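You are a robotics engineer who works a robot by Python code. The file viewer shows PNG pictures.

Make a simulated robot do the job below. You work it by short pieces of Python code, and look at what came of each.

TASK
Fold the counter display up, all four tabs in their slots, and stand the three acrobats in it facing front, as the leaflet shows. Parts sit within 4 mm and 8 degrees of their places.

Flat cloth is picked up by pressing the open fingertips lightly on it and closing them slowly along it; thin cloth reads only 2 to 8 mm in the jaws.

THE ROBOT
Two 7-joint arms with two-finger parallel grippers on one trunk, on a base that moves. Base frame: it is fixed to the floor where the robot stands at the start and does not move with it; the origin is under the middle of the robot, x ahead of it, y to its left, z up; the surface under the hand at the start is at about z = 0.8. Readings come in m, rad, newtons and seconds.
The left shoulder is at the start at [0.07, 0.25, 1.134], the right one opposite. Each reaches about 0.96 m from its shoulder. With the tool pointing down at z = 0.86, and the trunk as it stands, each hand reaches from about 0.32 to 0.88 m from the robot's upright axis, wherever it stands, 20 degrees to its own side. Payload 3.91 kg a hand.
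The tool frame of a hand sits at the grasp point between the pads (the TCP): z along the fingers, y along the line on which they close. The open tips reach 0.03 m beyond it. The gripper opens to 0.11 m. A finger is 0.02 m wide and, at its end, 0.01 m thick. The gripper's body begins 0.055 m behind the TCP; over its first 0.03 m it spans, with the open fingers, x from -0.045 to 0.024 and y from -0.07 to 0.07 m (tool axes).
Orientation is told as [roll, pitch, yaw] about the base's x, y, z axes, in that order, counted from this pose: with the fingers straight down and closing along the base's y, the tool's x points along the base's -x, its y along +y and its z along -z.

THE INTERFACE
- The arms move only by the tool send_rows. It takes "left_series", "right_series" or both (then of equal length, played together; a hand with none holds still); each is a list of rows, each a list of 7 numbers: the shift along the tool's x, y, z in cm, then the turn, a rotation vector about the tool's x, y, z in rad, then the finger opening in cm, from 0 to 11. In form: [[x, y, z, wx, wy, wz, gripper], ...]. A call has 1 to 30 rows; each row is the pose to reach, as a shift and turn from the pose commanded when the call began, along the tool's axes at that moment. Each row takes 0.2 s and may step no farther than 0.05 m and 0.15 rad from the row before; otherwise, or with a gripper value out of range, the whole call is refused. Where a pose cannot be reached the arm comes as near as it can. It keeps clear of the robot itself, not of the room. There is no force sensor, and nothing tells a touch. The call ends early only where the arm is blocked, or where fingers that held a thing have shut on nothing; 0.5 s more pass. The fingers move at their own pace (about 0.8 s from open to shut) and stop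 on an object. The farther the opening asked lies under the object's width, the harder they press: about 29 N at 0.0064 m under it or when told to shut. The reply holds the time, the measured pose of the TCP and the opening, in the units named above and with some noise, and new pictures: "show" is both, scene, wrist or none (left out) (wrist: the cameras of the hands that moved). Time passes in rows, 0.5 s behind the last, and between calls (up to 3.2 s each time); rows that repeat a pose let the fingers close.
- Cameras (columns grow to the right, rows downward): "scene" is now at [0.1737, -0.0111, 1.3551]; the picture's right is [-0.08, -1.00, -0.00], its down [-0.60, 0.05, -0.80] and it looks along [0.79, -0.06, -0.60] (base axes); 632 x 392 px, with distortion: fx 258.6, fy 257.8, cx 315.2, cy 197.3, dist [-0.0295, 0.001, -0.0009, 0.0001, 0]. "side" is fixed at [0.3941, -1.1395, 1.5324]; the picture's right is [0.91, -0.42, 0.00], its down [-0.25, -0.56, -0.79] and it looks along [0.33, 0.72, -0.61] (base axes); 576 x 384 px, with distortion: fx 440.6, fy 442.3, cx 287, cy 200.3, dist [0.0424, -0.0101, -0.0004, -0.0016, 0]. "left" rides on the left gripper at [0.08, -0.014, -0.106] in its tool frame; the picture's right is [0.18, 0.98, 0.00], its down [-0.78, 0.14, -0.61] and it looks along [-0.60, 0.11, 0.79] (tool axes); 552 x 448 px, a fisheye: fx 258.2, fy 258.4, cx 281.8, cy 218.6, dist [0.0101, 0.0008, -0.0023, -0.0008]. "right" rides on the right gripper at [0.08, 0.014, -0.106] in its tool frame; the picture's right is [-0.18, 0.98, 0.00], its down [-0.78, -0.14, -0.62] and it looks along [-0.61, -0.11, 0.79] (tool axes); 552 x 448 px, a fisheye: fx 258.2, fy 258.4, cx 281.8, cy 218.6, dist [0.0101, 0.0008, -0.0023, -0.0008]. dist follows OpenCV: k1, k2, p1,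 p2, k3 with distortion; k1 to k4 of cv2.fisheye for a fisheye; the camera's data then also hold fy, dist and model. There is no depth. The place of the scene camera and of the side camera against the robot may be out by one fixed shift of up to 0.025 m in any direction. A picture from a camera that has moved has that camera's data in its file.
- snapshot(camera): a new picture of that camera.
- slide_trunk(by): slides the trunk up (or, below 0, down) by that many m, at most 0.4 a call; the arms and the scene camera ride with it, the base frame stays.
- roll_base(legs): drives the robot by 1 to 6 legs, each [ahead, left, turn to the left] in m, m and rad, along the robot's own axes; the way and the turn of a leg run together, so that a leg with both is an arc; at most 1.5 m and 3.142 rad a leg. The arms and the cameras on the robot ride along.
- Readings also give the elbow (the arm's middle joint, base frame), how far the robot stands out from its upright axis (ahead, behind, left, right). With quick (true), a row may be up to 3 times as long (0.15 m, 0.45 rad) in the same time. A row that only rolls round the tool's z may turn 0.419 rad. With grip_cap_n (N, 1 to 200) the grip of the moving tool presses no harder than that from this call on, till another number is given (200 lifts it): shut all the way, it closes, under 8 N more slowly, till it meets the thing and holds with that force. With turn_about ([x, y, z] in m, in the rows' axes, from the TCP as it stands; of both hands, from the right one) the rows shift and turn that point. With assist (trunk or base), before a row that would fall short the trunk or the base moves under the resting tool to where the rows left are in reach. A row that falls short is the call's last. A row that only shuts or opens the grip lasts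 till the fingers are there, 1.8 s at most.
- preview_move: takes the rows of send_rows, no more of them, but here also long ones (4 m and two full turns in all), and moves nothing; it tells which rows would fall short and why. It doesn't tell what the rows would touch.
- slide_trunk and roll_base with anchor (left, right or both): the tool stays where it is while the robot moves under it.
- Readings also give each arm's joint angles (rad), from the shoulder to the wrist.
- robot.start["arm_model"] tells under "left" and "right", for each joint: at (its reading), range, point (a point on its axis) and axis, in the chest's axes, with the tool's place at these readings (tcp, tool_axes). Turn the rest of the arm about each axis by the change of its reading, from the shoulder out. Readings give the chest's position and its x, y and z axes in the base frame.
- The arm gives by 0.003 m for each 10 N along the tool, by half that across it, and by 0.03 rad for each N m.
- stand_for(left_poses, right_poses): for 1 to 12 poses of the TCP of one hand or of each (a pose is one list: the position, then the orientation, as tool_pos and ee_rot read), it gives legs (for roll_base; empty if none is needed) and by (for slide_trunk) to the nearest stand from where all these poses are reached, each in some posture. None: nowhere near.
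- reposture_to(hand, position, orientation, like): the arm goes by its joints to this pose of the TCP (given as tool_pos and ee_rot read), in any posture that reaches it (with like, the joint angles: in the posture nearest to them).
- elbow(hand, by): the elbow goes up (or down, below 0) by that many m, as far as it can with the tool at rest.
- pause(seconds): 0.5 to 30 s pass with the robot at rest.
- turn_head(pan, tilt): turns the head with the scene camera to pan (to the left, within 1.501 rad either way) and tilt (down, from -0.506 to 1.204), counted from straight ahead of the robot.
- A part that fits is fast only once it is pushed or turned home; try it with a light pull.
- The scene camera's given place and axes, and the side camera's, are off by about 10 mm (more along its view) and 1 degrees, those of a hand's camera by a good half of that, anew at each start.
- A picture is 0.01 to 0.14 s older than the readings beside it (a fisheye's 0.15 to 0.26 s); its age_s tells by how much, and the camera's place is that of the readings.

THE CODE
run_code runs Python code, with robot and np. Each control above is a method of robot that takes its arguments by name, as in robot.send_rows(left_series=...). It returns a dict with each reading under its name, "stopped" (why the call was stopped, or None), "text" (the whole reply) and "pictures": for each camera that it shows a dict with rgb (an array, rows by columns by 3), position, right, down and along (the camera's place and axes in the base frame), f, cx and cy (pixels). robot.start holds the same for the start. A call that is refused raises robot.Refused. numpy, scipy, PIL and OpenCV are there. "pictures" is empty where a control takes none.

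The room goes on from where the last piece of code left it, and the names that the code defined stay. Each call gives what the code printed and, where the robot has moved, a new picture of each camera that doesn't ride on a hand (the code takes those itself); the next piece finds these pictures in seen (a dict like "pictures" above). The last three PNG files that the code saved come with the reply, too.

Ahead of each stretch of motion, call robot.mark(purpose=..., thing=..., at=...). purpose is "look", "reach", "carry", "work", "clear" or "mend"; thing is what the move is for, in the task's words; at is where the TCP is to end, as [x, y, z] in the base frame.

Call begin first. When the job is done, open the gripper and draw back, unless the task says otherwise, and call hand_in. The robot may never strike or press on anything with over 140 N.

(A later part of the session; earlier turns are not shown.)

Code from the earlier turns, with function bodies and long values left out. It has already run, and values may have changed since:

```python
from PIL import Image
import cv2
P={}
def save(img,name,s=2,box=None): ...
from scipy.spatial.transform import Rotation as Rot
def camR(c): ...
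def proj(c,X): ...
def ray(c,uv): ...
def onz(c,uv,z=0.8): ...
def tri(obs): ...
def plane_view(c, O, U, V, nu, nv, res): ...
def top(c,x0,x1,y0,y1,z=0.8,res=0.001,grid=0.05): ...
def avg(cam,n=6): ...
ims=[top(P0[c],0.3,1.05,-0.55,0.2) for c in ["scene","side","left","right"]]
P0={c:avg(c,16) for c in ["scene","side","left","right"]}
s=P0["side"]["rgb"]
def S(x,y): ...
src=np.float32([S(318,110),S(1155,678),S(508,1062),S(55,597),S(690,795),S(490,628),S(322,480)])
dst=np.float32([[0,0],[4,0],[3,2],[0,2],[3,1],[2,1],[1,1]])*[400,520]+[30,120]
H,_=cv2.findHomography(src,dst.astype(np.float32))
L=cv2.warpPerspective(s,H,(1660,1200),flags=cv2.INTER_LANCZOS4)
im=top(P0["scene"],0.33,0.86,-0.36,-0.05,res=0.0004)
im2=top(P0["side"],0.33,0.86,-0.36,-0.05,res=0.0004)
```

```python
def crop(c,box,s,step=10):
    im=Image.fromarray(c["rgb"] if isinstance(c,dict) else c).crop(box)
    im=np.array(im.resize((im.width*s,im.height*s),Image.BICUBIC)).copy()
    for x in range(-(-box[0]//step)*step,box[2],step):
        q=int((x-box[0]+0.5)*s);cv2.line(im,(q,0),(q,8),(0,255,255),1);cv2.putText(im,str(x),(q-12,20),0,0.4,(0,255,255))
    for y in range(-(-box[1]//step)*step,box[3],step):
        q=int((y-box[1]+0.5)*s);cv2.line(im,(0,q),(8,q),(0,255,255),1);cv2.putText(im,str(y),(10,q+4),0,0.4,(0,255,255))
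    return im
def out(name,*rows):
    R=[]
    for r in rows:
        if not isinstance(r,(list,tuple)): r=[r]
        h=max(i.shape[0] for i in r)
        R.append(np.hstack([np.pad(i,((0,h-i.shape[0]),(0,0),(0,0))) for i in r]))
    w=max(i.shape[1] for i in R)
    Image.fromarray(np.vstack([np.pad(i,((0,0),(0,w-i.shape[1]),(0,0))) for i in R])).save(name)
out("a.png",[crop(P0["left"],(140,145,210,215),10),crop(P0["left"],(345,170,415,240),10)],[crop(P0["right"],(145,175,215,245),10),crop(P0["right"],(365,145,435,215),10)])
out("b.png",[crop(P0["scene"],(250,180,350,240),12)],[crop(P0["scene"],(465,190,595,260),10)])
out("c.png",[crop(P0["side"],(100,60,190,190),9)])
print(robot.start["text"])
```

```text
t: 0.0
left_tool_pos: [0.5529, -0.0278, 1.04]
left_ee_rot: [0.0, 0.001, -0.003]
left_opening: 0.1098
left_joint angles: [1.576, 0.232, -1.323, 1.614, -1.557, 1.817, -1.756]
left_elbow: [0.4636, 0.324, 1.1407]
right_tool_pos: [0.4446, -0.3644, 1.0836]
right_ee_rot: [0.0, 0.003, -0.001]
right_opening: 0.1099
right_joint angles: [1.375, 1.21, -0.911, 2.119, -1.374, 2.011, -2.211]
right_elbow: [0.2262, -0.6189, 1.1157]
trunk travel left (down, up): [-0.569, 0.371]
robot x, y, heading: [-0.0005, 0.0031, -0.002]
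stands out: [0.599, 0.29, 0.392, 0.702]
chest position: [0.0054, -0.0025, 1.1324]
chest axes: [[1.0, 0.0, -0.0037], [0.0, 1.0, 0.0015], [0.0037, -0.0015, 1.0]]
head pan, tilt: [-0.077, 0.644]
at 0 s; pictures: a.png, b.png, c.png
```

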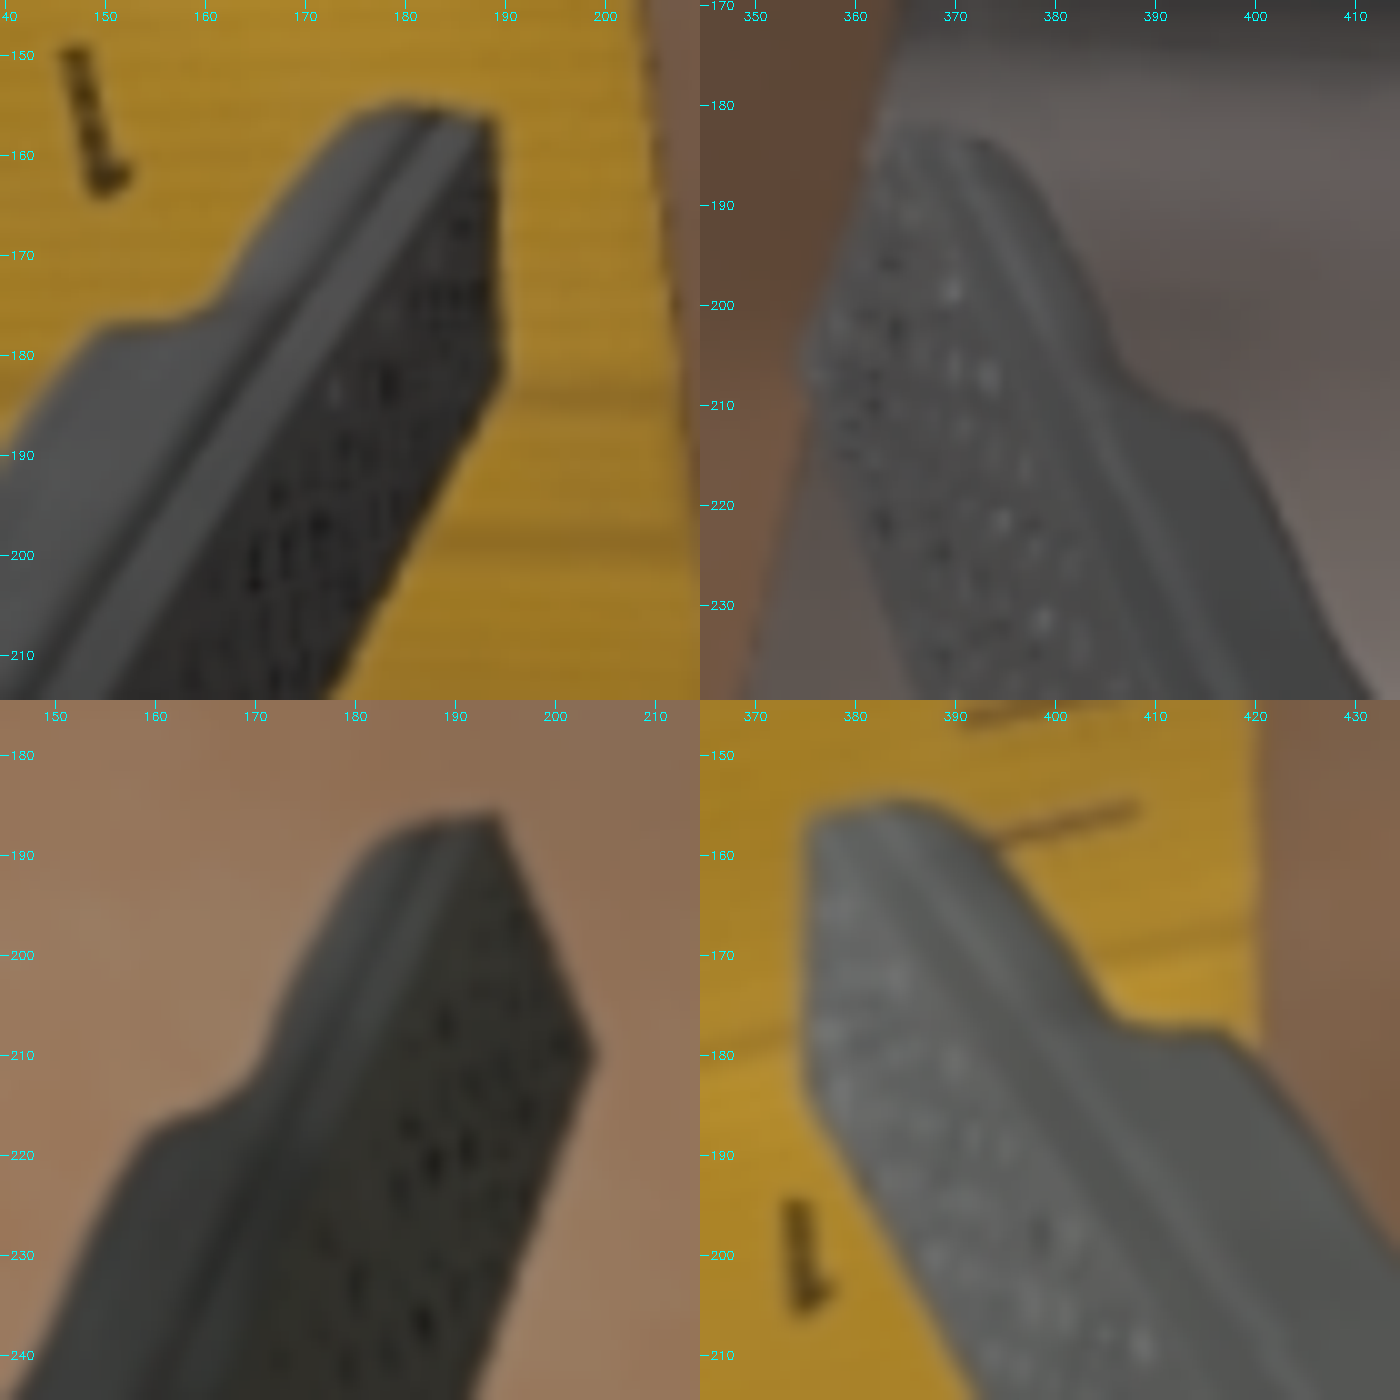

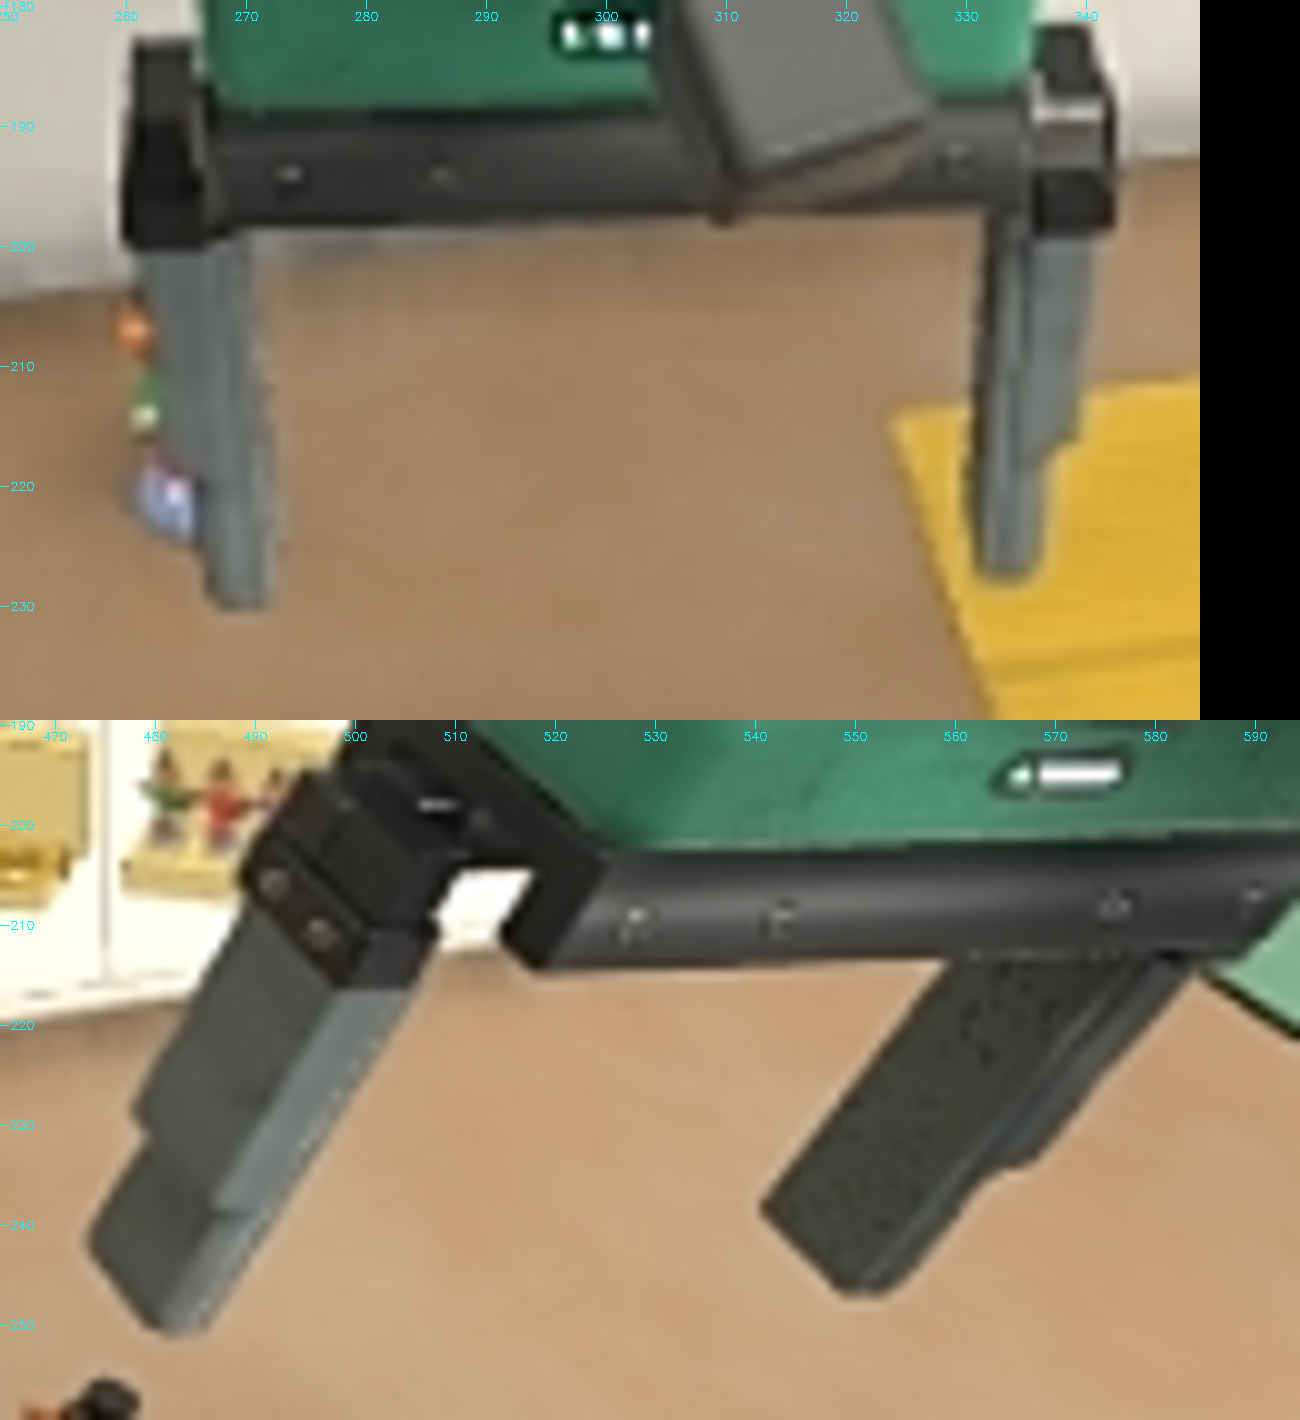

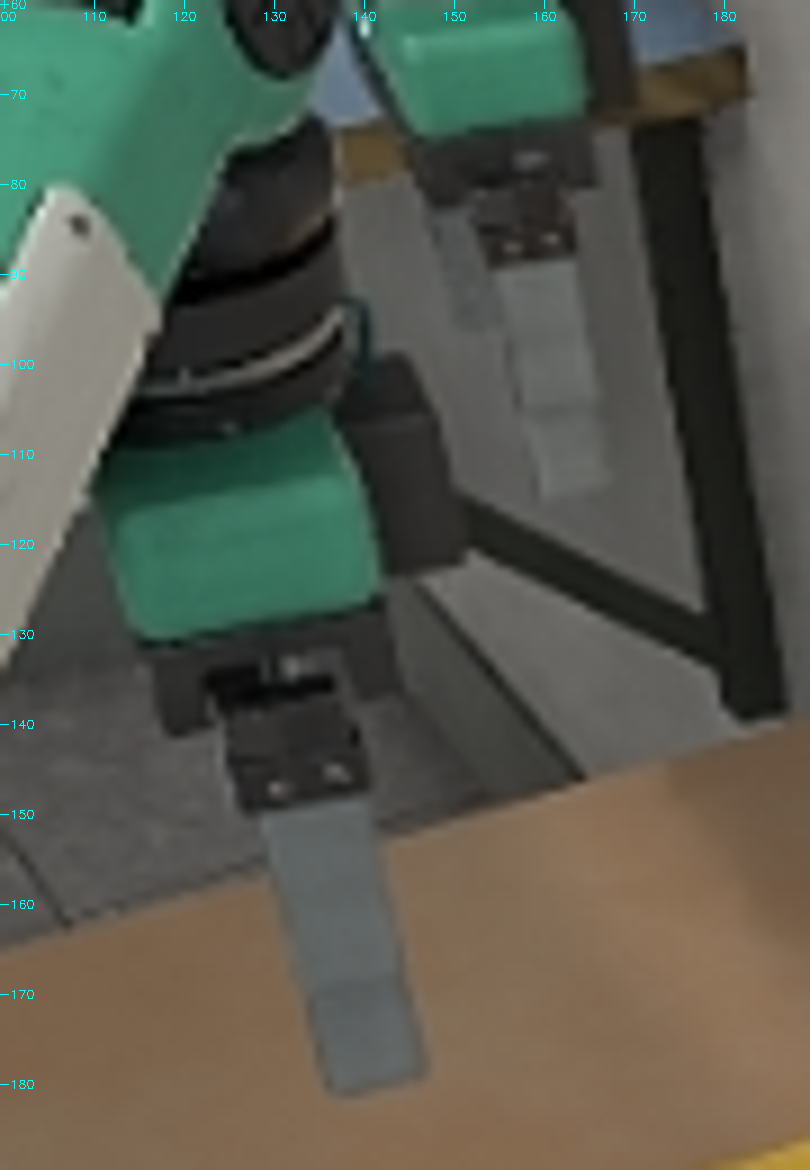

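```python
from scipy.optimize import least_squares
from scipy import ndimage as ndi
np.set_printoptions(precision=4,suppress=True,linewidth=160)
R0=np.diag([-1.,1,-1])
def rpy2R(e): return Rot.from_euler("xyz",e).as_matrix()@R0
def R2rpy(R): return Rot.from_matrix(R@R0.T).as_euler("xyz")
def pose(r,h): return np.array(r[h+"_tool_pos"]),rpy2R(r[h+"_ee_rot"])
rs=[robot.snapshot(camera="left") for i in range(5)]
for r in rs: print(r.keys() if r is rs[0] else "", r.get("left_tool_pos"),r.get("left_ee_rot"),r["pictures"]["left"]["position"],r["pictures"]["left"]["along"])
def corr(c,d):
    c2=dict(c);R=camR(c).T
    U,_,Vt=np.linalg.svd(R);R=U@Vt
    c2["position"]=c["position"]+R@d[:3]
    R=R@Rot.from_rotvec(d[3:]).as_matrix()
    c2["right"],c2["down"],c2["along"]=R.T
    return c2
def yel(im):
    im=im.astype(float);return (im[...,0]+im[...,1]-2*im[...,2])/(im.sum(-1)+1)
def axes(yaw): return np.array([np.cos(yaw),np.sin(yaw),0]),np.array([-np.sin(yaw),np.cos(yaw),0])
Z=np.array([0,0,1.])
def centroid(c,X,yaw,hu,hv,res=0.00025,slot=False):
    U,V=axes(yaw);X=np.array(X,float)
    for it in range(4):
        nu,nv=int(2*hu/res)+1,int(2*hv/res)+1
        im=plane_view(c,X-hu*U-hv*V,U,V,nu,nv,res).astype(float)
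        y=im[...,0]+im[...,1]-2*im[...,2]
        hi=np.percentile(y,75 if slot else 90);lo=np.percentile(y,3 if slot else 20)
        w=np.clip((hi-y)/(hi-lo),0,1);w=np.clip((w-0.3)/0.4,0,1)
        r,q=ndi.center_of_mass(w)
        X=X-hu*U-hv*V+q*res*U+r*res*V
    return X
def blank_feats(c,O,yaw,names):
    U,V=axes(yaw);o={}
    for n in names:
        u,v=FE(G0)[n]
        X=np.array(O)+u*U+v*V
        X=centroid(c,X,yaw,0.027,0.027) if n[0]=="h" else centroid(c,X,yaw,0.009,0.026,slot=True)
        o[n]=proj(c,X)[0]
    return o
def FE(g):
    hu,hs,s1,s2,sv=g[:5]
    return dict(hL=(hu,hs),hM=(hu,0),hR=(hu,-hs),s1L=(s1,sv),s1R=(s1,-sv),s2L=(s2,sv),s2R=(s2,-sv))
G0=np.array([-0.170,0.059,-0.028,-0.053,0.054])
al=list(FE(G0))
def O_from_hole(x,y,yaw): return np.array([x,y,0.8])+0.170*axes(yaw)[0]
F0={"scene":blank_feats(P0["scene"],O_from_hole(0.421,-0.226,0.11),0.11,al),
"side":blank_feats(P0["side"],O_from_hole(0.421,-0.219,0.12),0.12,al),
"left":blank_feats(P0["left"],O_from_hole(0.441,-0.248,0.125),0.125,al[1:]),
"right":blank_feats(P0["right"],O_from_hole(0.435,-0.248,0.12),0.12,[a for a in al if a!="s1L"])}
for k in F0:
    print(k,{n:onz(P0[k],p)[0][:2] for n,p in F0[k].items()})
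```

```text
dict_keys(['stopped', 'text', 'taken', 'pictures']) None None [ 0.4747 -0.0406  1.1457] [ 0.6047  0.1099 -0.7887]
 None None [ 0.4747 -0.0406  1.1457] [ 0.6047  0.1099 -0.7887]
 None None [ 0.4747 -0.0406  1.1457] [ 0.6047  0.1099 -0.7887]
 None None [ 0.4747 -0.0406  1.1457] [ 0.6047  0.1099 -0.7887]
 None None [ 0.4747 -0.0406  1.1457] [ 0.6047  0.1099 -0.7887]
scene {'hL': array([ 0.4149, -0.1667]), 'hM': array([ 0.4214, -0.2256]), 'hR': array([ 0.4281, -0.2842]), 's1L': array([ 0.5557, -0.1568]), 's1R': array([ 0.5664, -0.2637]), 's2L': array([ 0.5316, -0.1587]), 's2R': array([ 0.5424, -0.2679])}
side {'hL': array([ 0.4131, -0.1592]), 'hM': array([ 0.4205, -0.2193]), 'hR': array([ 0.4284, -0.2794]), 's1L': array([ 0.5531, -0.1494]), 's1R': array([ 0.5662, -0.2592]), 's2L': array([ 0.5288, -0.1503]), 's2R': array([ 0.5419, -0.2629])}
left {'hM': array([ 0.4334, -0.2463]), 'hR': array([ 0.4491, -0.3062]), 's1L': array([ 0.5717, -0.1761]), 's1R': array([ 0.5856, -0.2828]), 's2L': array([ 0.5478, -0.1788]), 's2R': array([ 0.5617, -0.2869])}
right {'hL': array([ 0.4268, -0.1878]), 'hM': array([ 0.4342, -0.2475]), 'hR': array([ 0.4417, -0.3073]), 's1R': array([ 0.5805, -0.2864]), 's2L': array([ 0.5431, -0.1798]), 's2R': array([ 0.5561, -0.2901])}
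at 0 s; pictures: none, as the robot has not moved
```

```python
r0=robot.start
TP0={h:pose(r0,h) for h in ["left","right"]}
def tw(T,p): return T[0]+np.array(p)@T[1].T
# known-point observations: (cam name, picture, world point, pixel, sigma)
KP=[]
for h,pts in {"left":[(189.2,156.2),(190.1,182.5),(362.3,182.3),(354.3,206.5)],"right":[(194.3,185.6),(204.3,209.8),(374.8,156.0),(374.5,183.0)]}.items():
    for p,uv in zip([(0.01,-0.055,0.03),(-0.01,-0.055,0.03),(0.01,0.055,0.03),(-0.01,0.055,0.03)],pts):
        KP.append((h,P0[h],tw(TP0[h],p),np.array(uv),0.5))
KP+= [("scene",P0["scene"],tw(TP0["right"],(-0.01,-0.055,0.03)),np.array([540.3,238.2]),0.5),
("scene",P0["scene"],tw(TP0["right"],(0.01,-0.055,0.03)),np.array([548.5,247.1]),0.7),
("scene",P0["scene"],tw(TP0["right"],(0.01,0.055,0.03)),np.array([484.5,250.7]),0.7),
("scene",P0["scene"],tw(TP0["left"],(0.01,-0.06,0.03)),np.array([333.3,228.0]),0.5),
("scene",P0["scene"],tw(TP0["left"],(0.01,0.06,0.03)),np.array([269.3,230.3]),0.5),
("side",P0["side"],tw(TP0["right"],(0,-0.064,0.029)),np.array([141.7,180.6]),0.7),
("side",P0["side"],tw(TP0["left"],(0,-0.064,0.029)),np.array([163.4,114.3]),0.7)]
for k in KP: print(k[0],proj(k[1],k[2])[0]-k[3])
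def res(x):
    D={n:x[6*i:6*i+6] for i,n in enumerate(["left","right","scene","side"])}
    O=x[24:27];yaw=x[27];g=x[28:33];U,V=axes(yaw);R=[]
    for n,c,X,uv,s in KP: R+=list((proj(corr(c,D[n]),X)[0]-uv)/s)
    for n in F0:
        c=corr(P0[n],D[n])
        for f,uv in F0[n].items():
            if n=="left" and f=="hM": continue
            u,v=FE(g)[f];R+=list((proj(c,O+u*U+v*V)[0]-uv)/(0.2 if f[0]=="h" else 0.5))
    for n in D:
        R+=list(D[n][:3]/(0.004 if n in("left","right") else 0.02))+list(D[n][3:]/(0.008 if n in("left","right") else 0.015))
    return np.array(R)
x0=np.r_[np.zeros(24),0.605,-0.227,0.802,0.12,G0]
so=least_squares(res,x0);x=so.x
sd=np.sqrt(np.diag(np.linalg.inv(so.jac.T@so.jac)))
print(x[:24].reshape(4,6),x[24:],sd[24:],so.cost,len(so.fun))
D={n:x[6*i:6*i+6] for i,n in enumerate(["left","right","scene","side"])}
BO=x[24:27].copy();BY=x[27]
def btop(c,O,yaw,u0,u1,v0,v1,dz=0,res=0.001,grid=0.05):
    U,V=axes(yaw)
    im=plane_view(c,O+u1*U+v1*V+dz*Z,-V,-U,int((v1-v0)/res),int((u1-u0)/res),res).copy()
    for x in np.arange(np.ceil(u0/grid)*grid,u1,grid):
        r=int(round((u1-x)/res));cv2.line(im,(0,r),(12,r),(0,255,255),1);cv2.putText(im,"%.0f"%(x*1000),(14,r+4),0,0.4,(0,255,255))
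    for y in np.arange(np.ceil(v0/grid)*grid,v1,grid):
        q=int(round((v1-y)/res));cv2.line(im,(q,0),(q,12),(0,255,255),1);cv2.putText(im,"%.0f"%(y*1000),(q-12,24),0,0.4,(0,255,255))
    return im
ims=[btop(corr(P0[c],D[c]),BO,BY,-0.3,0.4,-0.3,0.45) for c in ["scene","side","left","right"]]
out("a.png",ims[:2],ims[2:])
```

```text
left [1.7513 0.4939]
left [0.9722 2.7563]
left [6.0349 3.1785]
left [3.5094 4.1148]
right [1.7758 0.4181]
right [2.0375 0.9732]
right [-4.0975  2.0168]
right [-3.9176  3.0508]
scene [  1.7358 -10.659 ]
scene [  2.6401 -11.1979]
scene [  4.5732 -10.4321]
scene [ 6.7621 -5.6953]
scene [ 9.1897 -4.8606]
side [10.5047  2.8769]
side [8.9151 2.3671]
[[ 0.0034  0.0018 -0.0039 -0.0032 -0.0072  0.0062]
 [-0.0027 -0.0006  0.0054 -0.0058  0.0116  0.0062]
 [ 0.0117 -0.0099  0.0142 -0.0013  0.0046 -0.0181]
 [ 0.015  -0.0028 -0.0195 -0.0087  0.0114 -0.0085]] [-12.8404  -1.856    0.8007   0.1206  13.3763   0.0597  13.5165  13.492    0.055 ] [2314.4597  280.4447    0.0018    0.0026 2331.3893    0.0002 2331.3895 2331.3895    0.0003] 26.14919871917352 104
at 0 s; pictures: a.png
```

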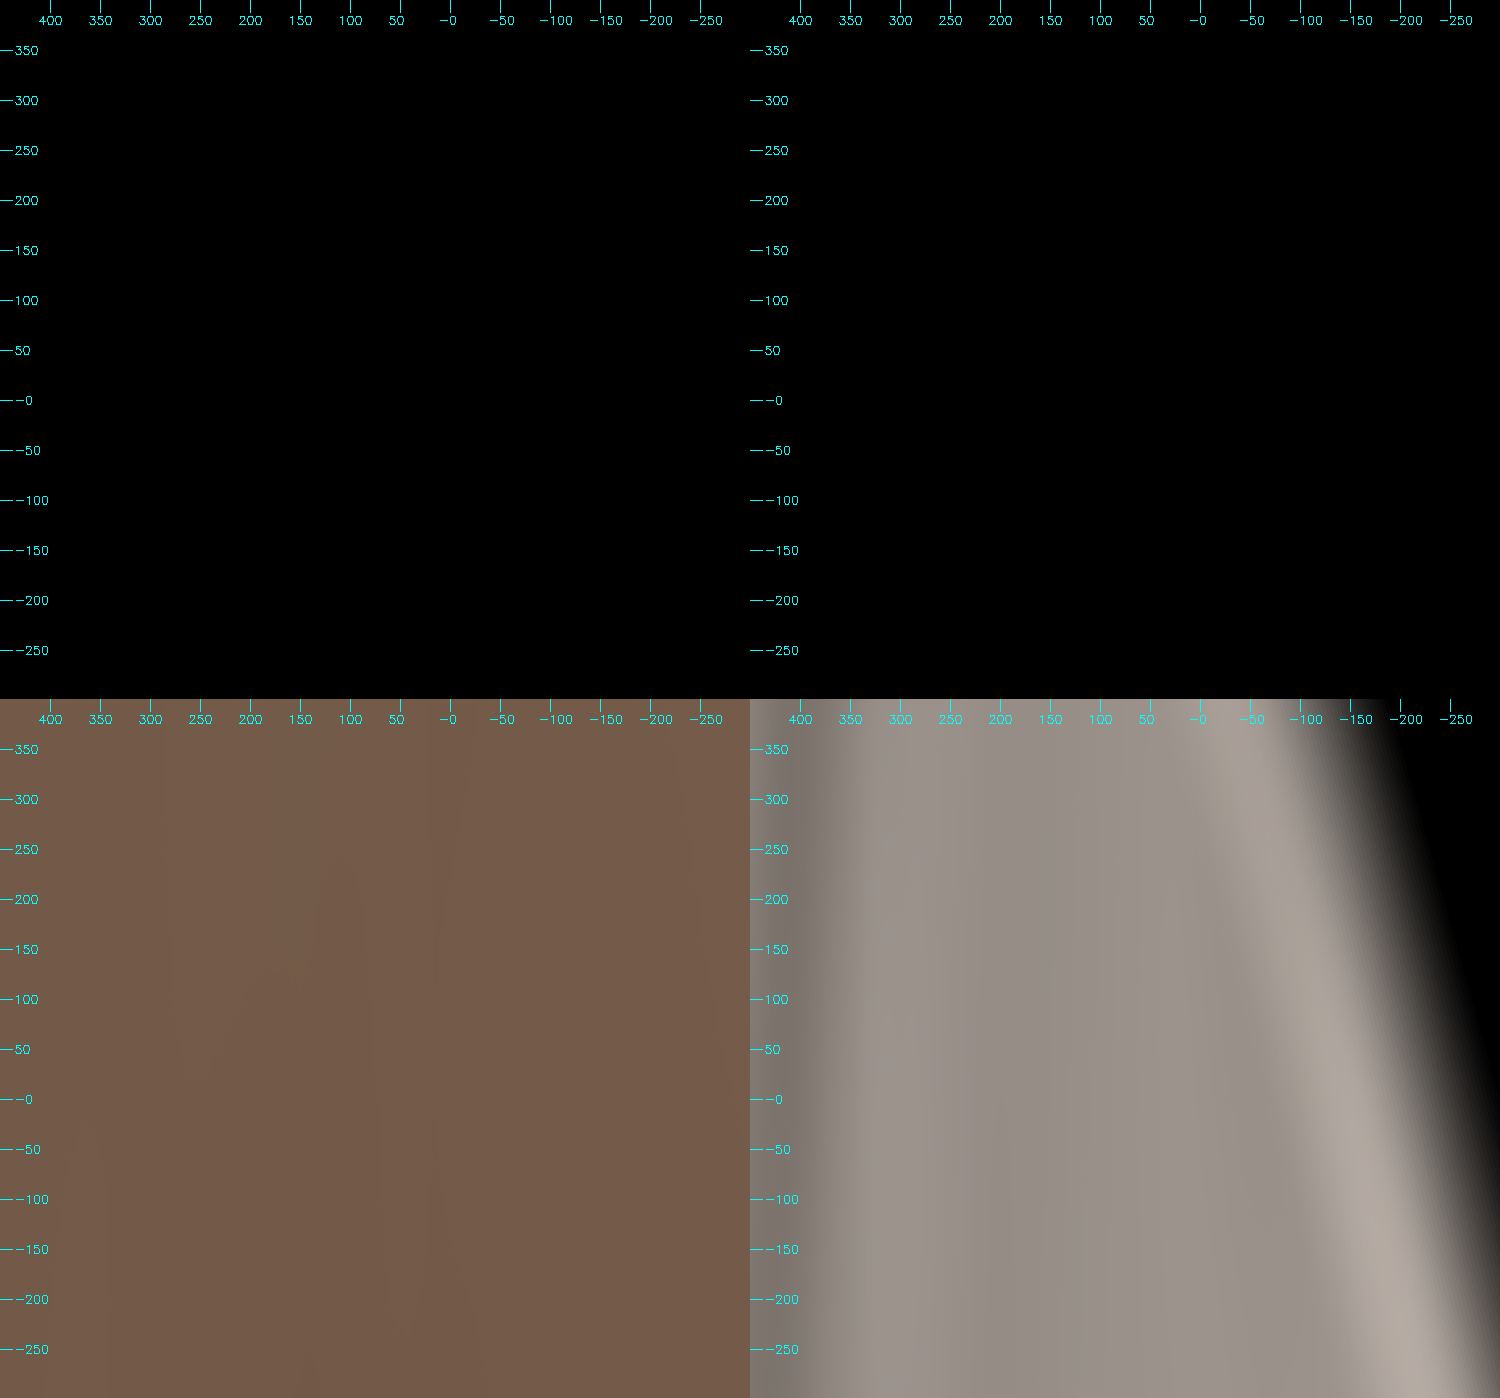

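```python
so=least_squares(lambda x:np.r_[res(x),(x[30]+0.028)*1e4],x0);x=so.x
sd=np.sqrt(np.diag(np.linalg.inv(so.jac.T@so.jac)))
print(x[:24].reshape(4,6),x[24:],sd[24:],so.cost,len(so.fun))
D={n:x[6*i:6*i+6] for i,n in enumerate(["left","right","scene","side"])}
BO=x[24:27].copy();BY=x[27]
ims=[btop(corr(P0[c],D[c]),BO,BY,-0.3,0.4,-0.3,0.45) for c in ["scene","side","left","right"]]
out("a.png",ims[:2],ims[2:])
out("b.png",[crop(P0["scene"],(410,208,450,248),12),crop(P0["scene"],(450,248,490,288),12),crop(P0["side"],(218,108,258,148),12)],
[crop(P0["side"],(248,204,288,244),12),crop(P0["side"],(195,232,235,272),12),crop(P0["right"],(465,220,505,260),12)],
[crop(P0["right"],(264,225,304,265),12),crop(P0["right"],(224,163,264,203),12),crop(P0["left"],(295,230,335,270),12)])
```

```text
[[ 0.0034  0.0018 -0.0039 -0.0032 -0.0072  0.0062]
 [-0.0027 -0.0006  0.0054 -0.0058  0.0116  0.0062]
 [ 0.0117 -0.0099  0.0142 -0.0013  0.0046 -0.0181]
 [ 0.015  -0.0028 -0.0195 -0.0087  0.0114 -0.0085]] [ 0.6057 -0.2267  0.8007  0.1206 -0.1681  0.0597 -0.028  -0.0524  0.055 ] [0.0013 0.0008 0.0017 0.0026 0.0007 0.0002 0.0001 0.0006 0.0003] 26.14919871917157 105
at 0 s; pictures: a.png, b.png
```

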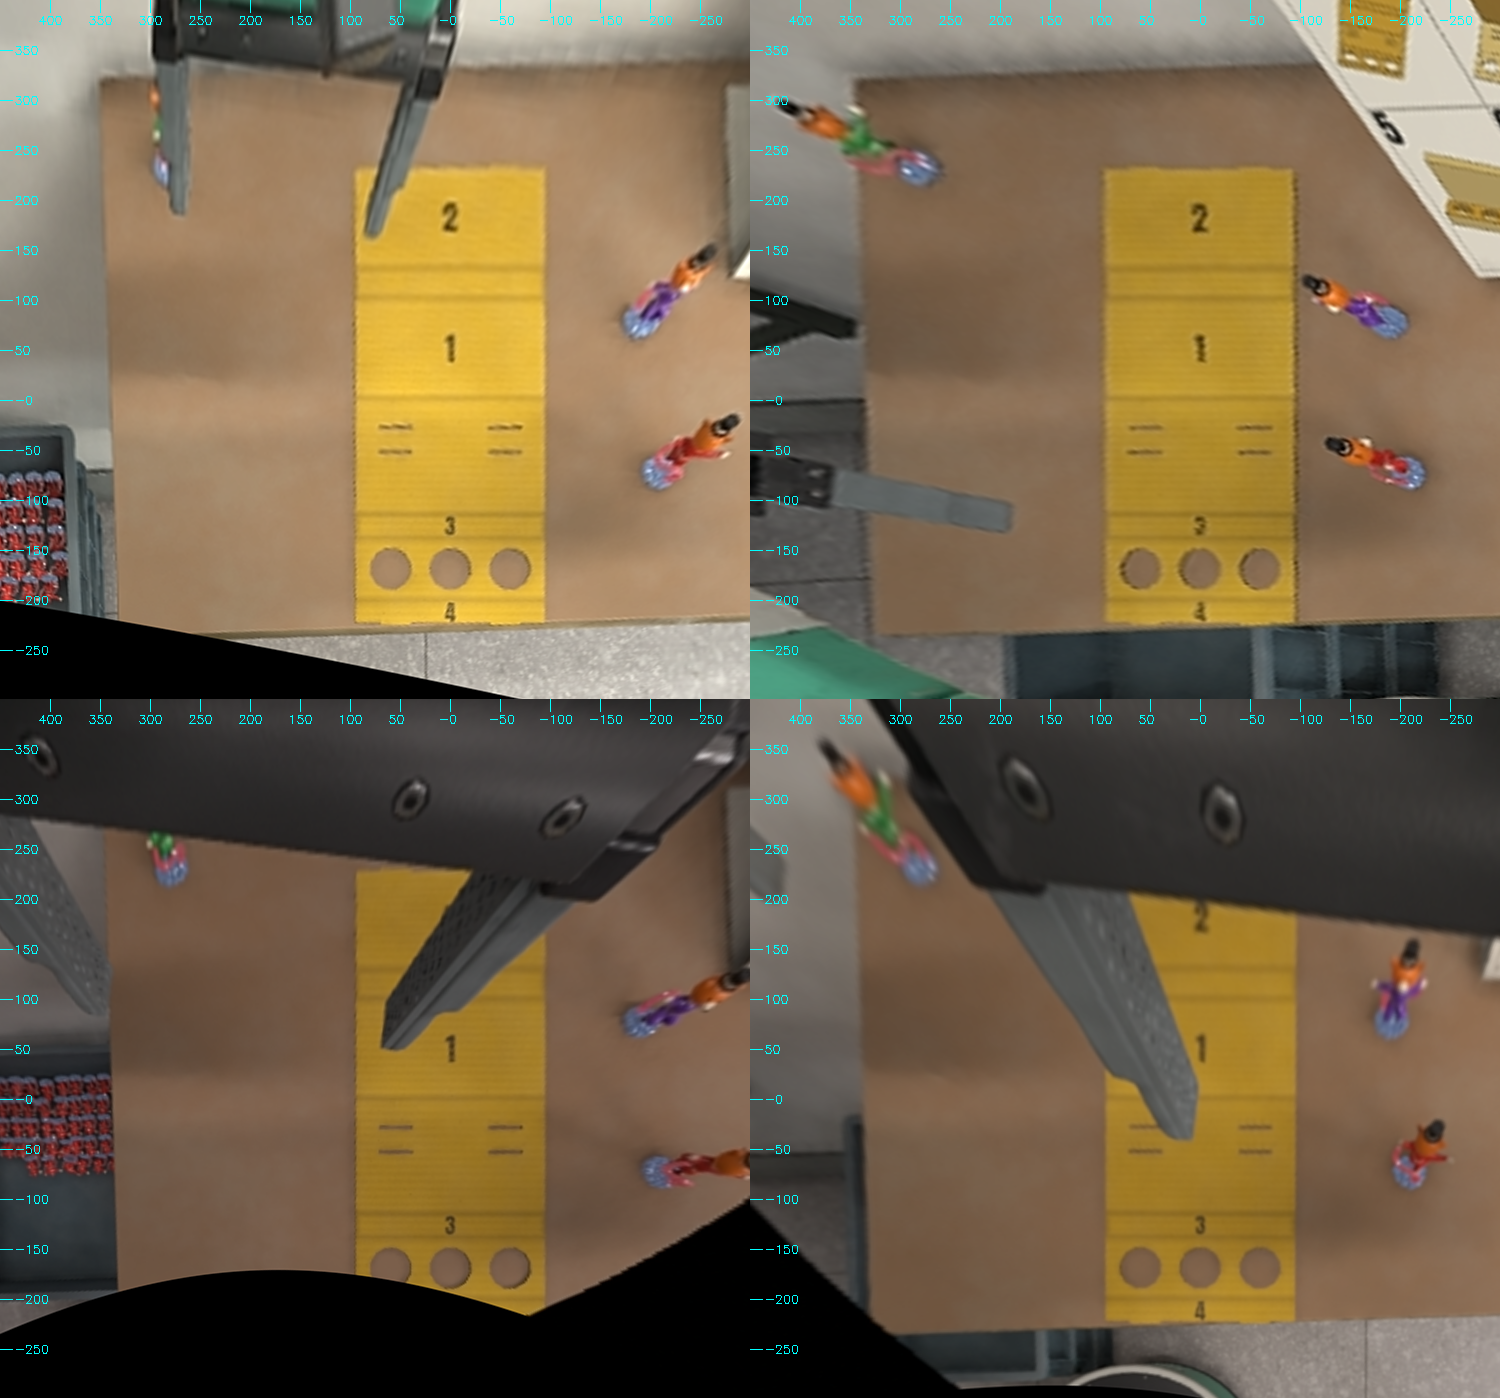

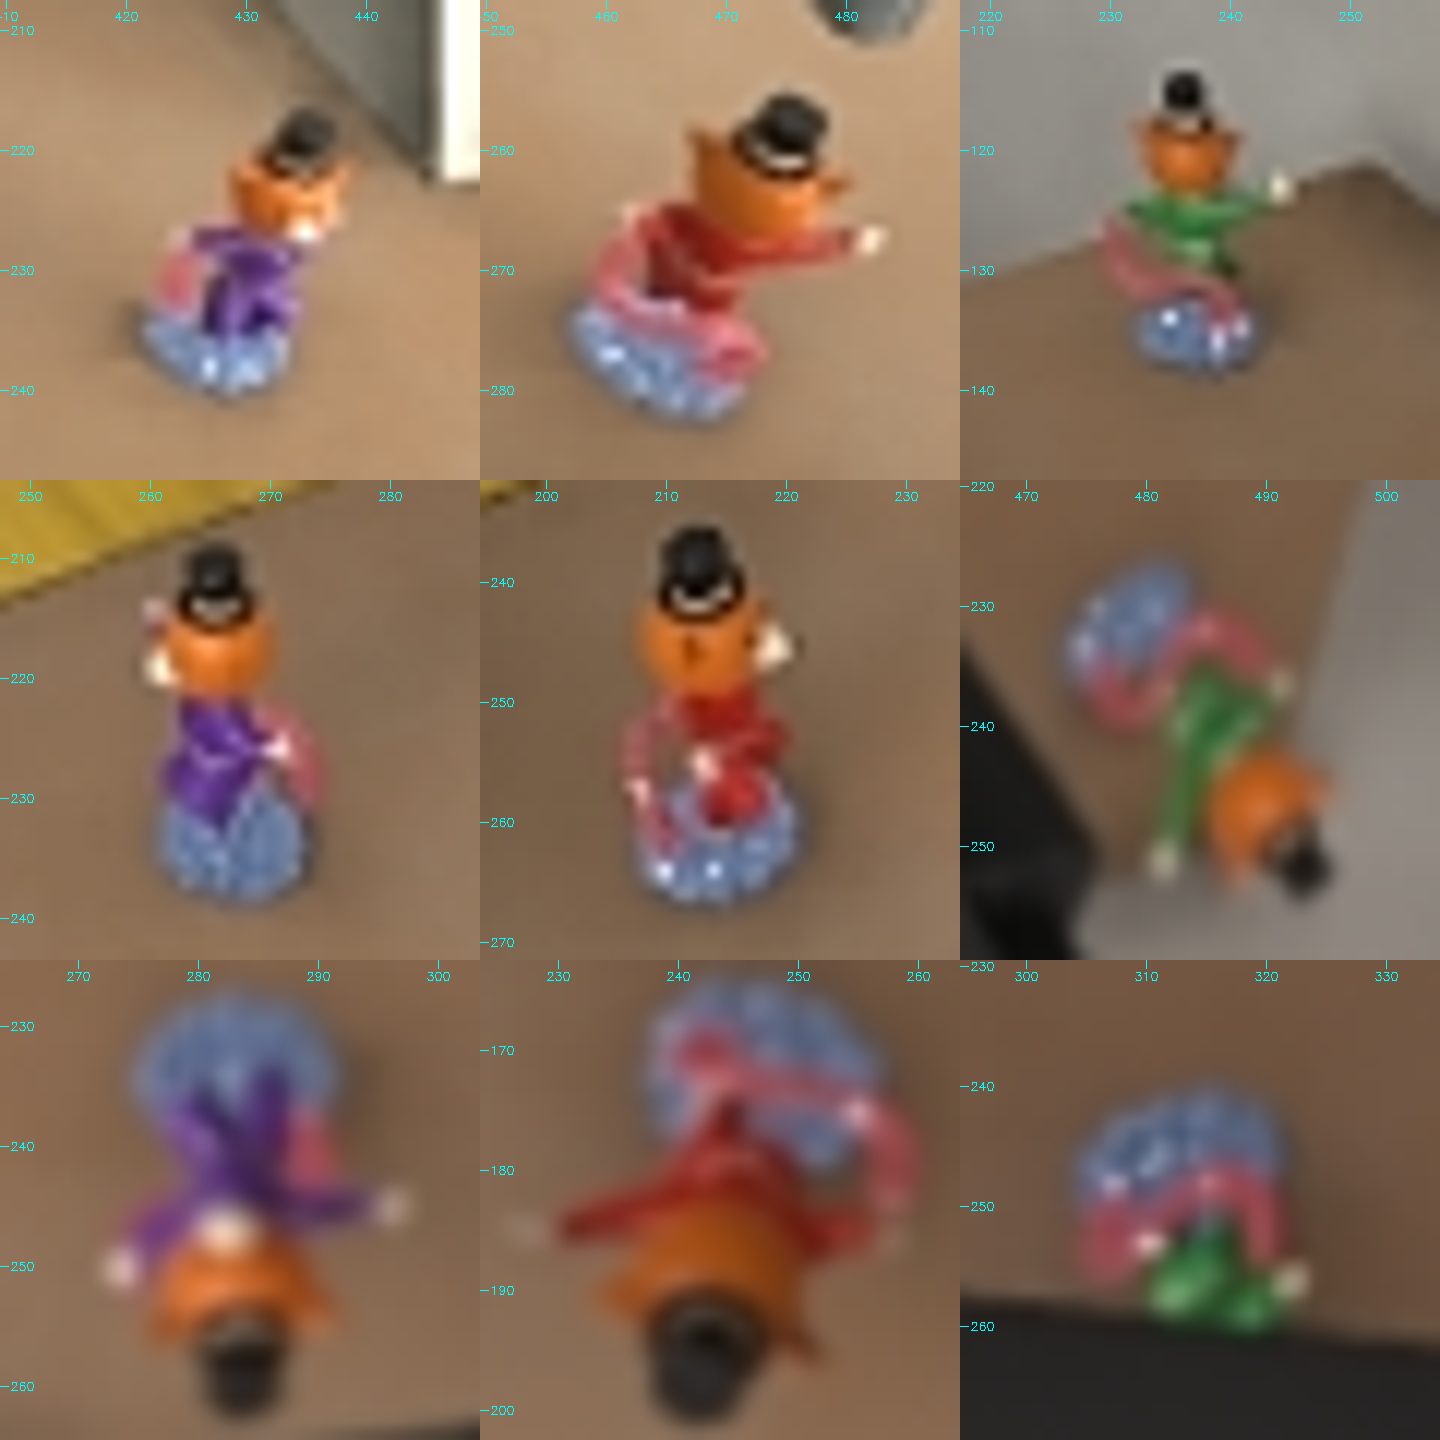

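```python
AM=r0["arm_model"]
def fk(h,q,chest=None,full=False):
    m=AM[h];R=np.eye(3);t=np.zeros(3);pts=[]
    for i in range(7):
        a=np.array(m["axis"][i]);a=a/np.linalg.norm(a);p=np.array(m["point"][i])
        pts.append(R@p+t)
        Ri=Rot.from_rotvec(a*(q[i]-m["at"][i])).as_matrix()
        t=t+R@(p-Ri@p);R=R@Ri
    cp,cR=chest if chest is not None else CH
    Rt=np.array(m["tool_axes"]).T
    o=(cp+cR@(R@np.array(m["tcp"])+t),cR@R@Rt)
    return o+(cp+np.array(pts)@cR.T,) if full else o
CH=(np.array(r0["chest position"]),np.array(r0["chest axes"]).T)
for h in AM: print(fk(h,r0[h+"_joint angles"]))
def ik(h,T,q0,chest=None,w=0.003):
    lo,hi=np.array(AM[h]["range"]).T;q0=np.clip(q0,lo+0.031,hi-0.031)
    def f(q):
        p,R=fk(h,q,chest)
        return np.r_[p-T[0],0.3*Rot.from_matrix(R@T[1].T).as_rotvec(),w*(q-q0)]
    s=least_squares(f,q0,bounds=(lo+0.03,hi-0.03));return s.x,np.linalg.norm(s.fun[:6])
U,V=axes(BY)
O1=BO+0.001*U-0.045*U+0.267*V
def dirv(t): return np.cos(t)*U+np.sin(t)*Z
def sideR(rho):  # left hand pointing right; tool x = -dirv(rho)
    x=-dirv(rho);z=-V;return np.array([x,np.cross(z,x),z]).T
rad=np.radians
def backT(a,b,c,g=0.04):
    a,b,c=rad([a,b,c])
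    return O1+0.1*dirv(a)+0.029*dirv(a+b)+g*dirv(a+b+c)+0.107*V,sideR(a+b+c)
def interp(T0,T1,n):
    rv=Rot.from_matrix(T1[1]@T0[1].T).as_rotvec()
    return [(T0[0]+(T1[0]-T0[0])*s,Rot.from_rotvec(rv*s).as_matrix()@T0[1]) for s in np.arange(1,n+1)/n]
q=np.array(r0["left_joint angles"])
print(np.array(AM["left"]["range"]).T)
for T in interp(TP0["left"],backT(0,0,0),10): q,e=ik("left",T,q);print(q,round(e,4))
print()
for abc in [(10,20,15),(20,40,30),(30,60,45),(40,75,65),(55,90,80),(90,90,90)]:
    q,e=ik("left",backT(*abc),q);print(abc,q,round(e,4),fk("left",q,full=True)[2][3])
```

```text
(array([ 0.5514, -0.0267,  1.0411]), array([[-1.    , -0.0014,  0.0028],
       [-0.0015,  1.    , -0.0018],
       [-0.0028, -0.0018, -1.    ]]))
(array([ 0.4416, -0.3643,  1.0857]), array([[-1.    ,  0.0011,  0.0025],
       [ 0.001 ,  1.    , -0.0017],
       [-0.0025, -0.0017, -1.    ]]))
[[-1.1519 -0.4014 -2.5656  0.0349 -2.8623 -2.0071 -3.002 ]
 [ 2.9671  2.5656  2.5656  2.5133  2.8623  2.0071  3.002 ]]
[ 1.4902  0.3316 -1.284   1.6652 -1.5933  1.6827 -1.8135] 0.0
[ 1.3963  0.4287 -1.2387  1.7054 -1.6151  1.5427 -1.882 ] 0.0
[ 1.2941  0.5151 -1.1881  1.7227 -1.6136  1.3999 -1.9734] 0.0
[ 1.1846  0.5857 -1.1308  1.7146 -1.5803  1.2603 -2.0927] 0.0
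[ 1.0689  0.6347 -1.0634  1.6796 -1.5079  1.1368 -2.2454] 0.0
[ 0.9486  0.6559 -0.9805  1.6168 -1.3962  1.0481 -2.4338] 0.0
[ 0.83    0.6441 -0.8794  1.5256 -1.2578  1.0128 -2.6474] 0.0
[ 0.7282  0.6007 -0.7695  1.405  -1.1141  1.0371 -2.8638] 0.0
[ 0.5614  0.3771 -0.357   1.2531 -1.2701  1.2894 -2.972 ] 0.0002
[ 0.5148  0.0993  0.1173  1.1625 -1.5678  1.5824 -2.972 ] 0.0247

(10, 20, 15) [ 0.4629  0.4356 -0.2901  1.7327 -1.5712  1.0823 -2.972 ] 0.1487 [0.2514 0.4128 0.8147]
(20, 40, 30) [ 1.3424  0.8639 -1.8491  1.5176 -2.8323 -0.8483 -2.1984] 0.0002 [0.3372 0.5408 1.0653]
(30, 60, 45) [ 1.3659  0.9488 -1.868   1.6971 -2.8323 -0.7585 -2.972 ] 0.0141 [0.3134 0.5631 1.0765]
(40, 75, 65) [ 1.8598  0.8767 -2.2173  1.8259 -2.8323 -0.5908 -2.972 ] 0.2246 [0.3316 0.5464 1.1977]
(55, 90, 80) [ 2.3603 -0.0651 -2.4419  2.4522 -2.8323  1.0624 -2.972 ] 0.3741 [0.3624 0.2103 1.4048]
(90, 90, 90) [ 2.3392 -0.3714 -2.5356  2.4833 -2.8323  1.6086 -2.972 ] 0.3926 [0.3475 0.0935 1.3771]
at 0 s; pictures: none, as the robot has not moved
```

```python
def frontT(d,e,f,g=0.0115,flip=0):
    d,e,f=rad([d,e,f]);pi=np.pi
    return O1-0.114*U+0.024*dirv(pi-d)+0.061*dirv(pi-d-e)+g*dirv(pi-d-e-f)+0.107*V,sideR(pi-d-e-f+flip*pi)
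def ik3(h,T,q0,q3,chest=None):
    def f(q):
        p,R=fk(h,q,chest)
        return np.r_[p-T[0],0.3*Rot.from_matrix(R@T[1].T).as_rotvec(),q[2]-q3]
    s=least_squares(f,q0);return s.x,np.linalg.norm(s.fun[:6])
for dz in [0,-0.15]:
  ch=(CH[0]+[0,0,dz],CH[1]);print("dz",dz)
  for nm,T,q7 in [("back0",backT(0,0,0),3.0),("back1",backT(90,90,90),-1.6),("front0",frontT(0,0,0,flip=1),-3.2),("front1",frontT(90,90,90,flip=1),1.4)]:
    for q3 in [0.2,-0.2,-0.6,-1.0,-1.4]:
        q,e=ik3("left",T,np.array([0.5,0.4,q3,1.4,-1.4,1.3,q7]),q3,ch);print(nm,q.round(2),round(e,4),fk("left",q,ch,True)[2][3].round(2))
```

```text
dz 0
back0 [ 0.56  0.06  0.2   1.06 -1.63  1.65  3.19] 0.0 [0.3  0.28 0.8 ]
back0 [ 0.56  0.28 -0.2   1.06 -1.24  1.42  3.15] 0.0 [0.29 0.35 0.82]
back0 [ 0.64  0.46 -0.6   1.06 -0.85  1.23  3.04] 0.0 [0.3  0.42 0.85]
back0 [ 0.79  0.59 -1.    1.06 -0.46  1.11  2.87] 0.0 [0.32 0.46 0.9 ]
back0 [ 0.97  0.65 -1.4   1.06 -0.09  1.06  2.68] 0.0 [0.35 0.47 0.95]
back1 [ 0.08  0.    0.2   1.89 -1.55  1.65 -1.17] 0.0 [0.12 0.25 0.74]
back1 [ 0.08  0.49 -0.2   1.89 -1.19  1.14 -1.28] 0.0 [0.12 0.43 0.78]
back1 [ 0.26  0.82 -0.6   1.89 -0.79  0.81 -1.53] 0.0 [0.16 0.53 0.86]
back1 [ 0.53  0.98 -1.    1.89 -0.39  0.67 -1.84] 0.0 [0.2  0.57 0.93]
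back1 [ 0.83  1.04 -1.4   1.89 -0.03  0.63 -2.14] 0.0 [0.23 0.58 0.99]
front0 [-0.42 -0.07  0.2   2.16 -1.53  1.65 -2.98] 0.0 [-0.08  0.23  0.76]
front0 [-0.42  0.55 -0.2   2.16 -1.18  1.   -3.12] 0.0 [-0.05  0.46  0.81]
front0 [-0.21  0.93 -0.6   2.16 -0.75  0.64 -3.45] 0.0 [0.03 0.56 0.89]
front0 [ 0.09  1.09 -1.    2.16 -0.32  0.51 -3.84] 0.0 [0.1  0.6  0.93]
front0 [ 0.43  1.14 -1.4   2.16  0.06  0.49 -4.19] 0.0 [0.15 0.61 0.97]
front1 [-0.01 -0.01  0.2   1.86 -1.56  1.65  1.84] 0.0 [0.09 0.25 0.73]
front1 [-0.01  0.46 -0.2   1.86 -1.19  1.15  1.74] 0.0 [0.09 0.42 0.77]
front1 [ 0.16  0.79 -0.6   1.86 -0.78  0.83  1.49] 0.0 [0.13 0.53 0.85]
front1 [ 0.42  0.96 -1.    1.86 -0.39  0.69  1.18] 0.0 [0.18 0.57 0.91]
front1 [ 0.73  1.02 -1.4   1.86 -0.02  0.65  0.88] 0.0 [0.22 0.58 0.97]
dz -0.15
back0 [ 0.63  0.05  0.2   1.35 -1.62  1.67  3.55] 0.0 [0.32 0.27 0.67]
back0 [ 0.63  0.35 -0.2   1.35 -1.23  1.35  3.51] 0.0 [0.31 0.38 0.69]
back0 [ 0.74  0.59 -0.6   1.35 -0.85  1.11  3.35] 0.0 [0.31 0.46 0.74]
back0 [ 0.94  0.73 -1.    1.35 -0.47  0.97  3.15] 0.0 [0.33 0.5  0.81]
back0 [ 1.17  0.8  -1.4   1.35 -0.11  0.91  2.92] 0.0 [0.34 0.52 0.87]
back1 [ 0.29  0.02  0.2   2.1  -1.54  1.65 -0.75] 0.0 [0.2  0.26 0.61]
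back1 [ 0.29  0.61 -0.2   2.1  -1.18  1.03 -0.89] 0.0 [0.18 0.47 0.67]
back1 [ 0.49  0.96 -0.6   2.1  -0.78  0.69 -1.18] 0.0 [0.2  0.57 0.78]
back1 [ 0.79  1.11 -1.    2.1  -0.4   0.56 -1.51] 0.0 [0.22 0.6  0.85]
back1 [ 1.13  1.16 -1.4   2.1  -0.07  0.53 -1.81] 0.0 [0.23 0.61 0.91]
front0 [-0.27  0.01  0.2   2.49 -1.48  1.58 -2.49] 0.0 [-0.02  0.26  0.59]
front0 [-0.27  0.84 -0.2   2.49 -1.15  0.72 -2.73] 0.0 [0.02 0.54 0.72]
front0 [-0.01  1.18 -0.6   2.49 -0.66  0.4  -3.19] 0.0 [0.09 0.61 0.82]
front0 [ 0.34  1.29 -1.    2.49 -0.23  0.33 -3.61] 0.0 [0.12 0.63 0.87]
front0 [ 0.71  1.33 -1.4   2.49  0.12  0.32 -3.95] 0.0 [0.15 0.63 0.9 ]
front1 [ 0.15  0.02  0.2   2.12 -1.53  1.64  2.27] 0.0 [0.15 0.26 0.59]
front1 [ 0.15  0.61 -0.2   2.12 -1.18  1.02  2.13] 0.0 [0.14 0.47 0.66]
front1 [ 0.36  0.96 -0.6   2.12 -0.77  0.68  1.83] 0.0 [0.17 0.57 0.77]
front1 [ 0.66  1.11 -1.    2.12 -0.38  0.55  1.49] 0.0 [0.2  0.6  0.84]
front1 [ 1.    1.17 -1.4   2.12 -0.04  0.52  1.18] 0.0 [0.22 0.61 0.89]
at 0 s; pictures: none, as the robot has not moved
```

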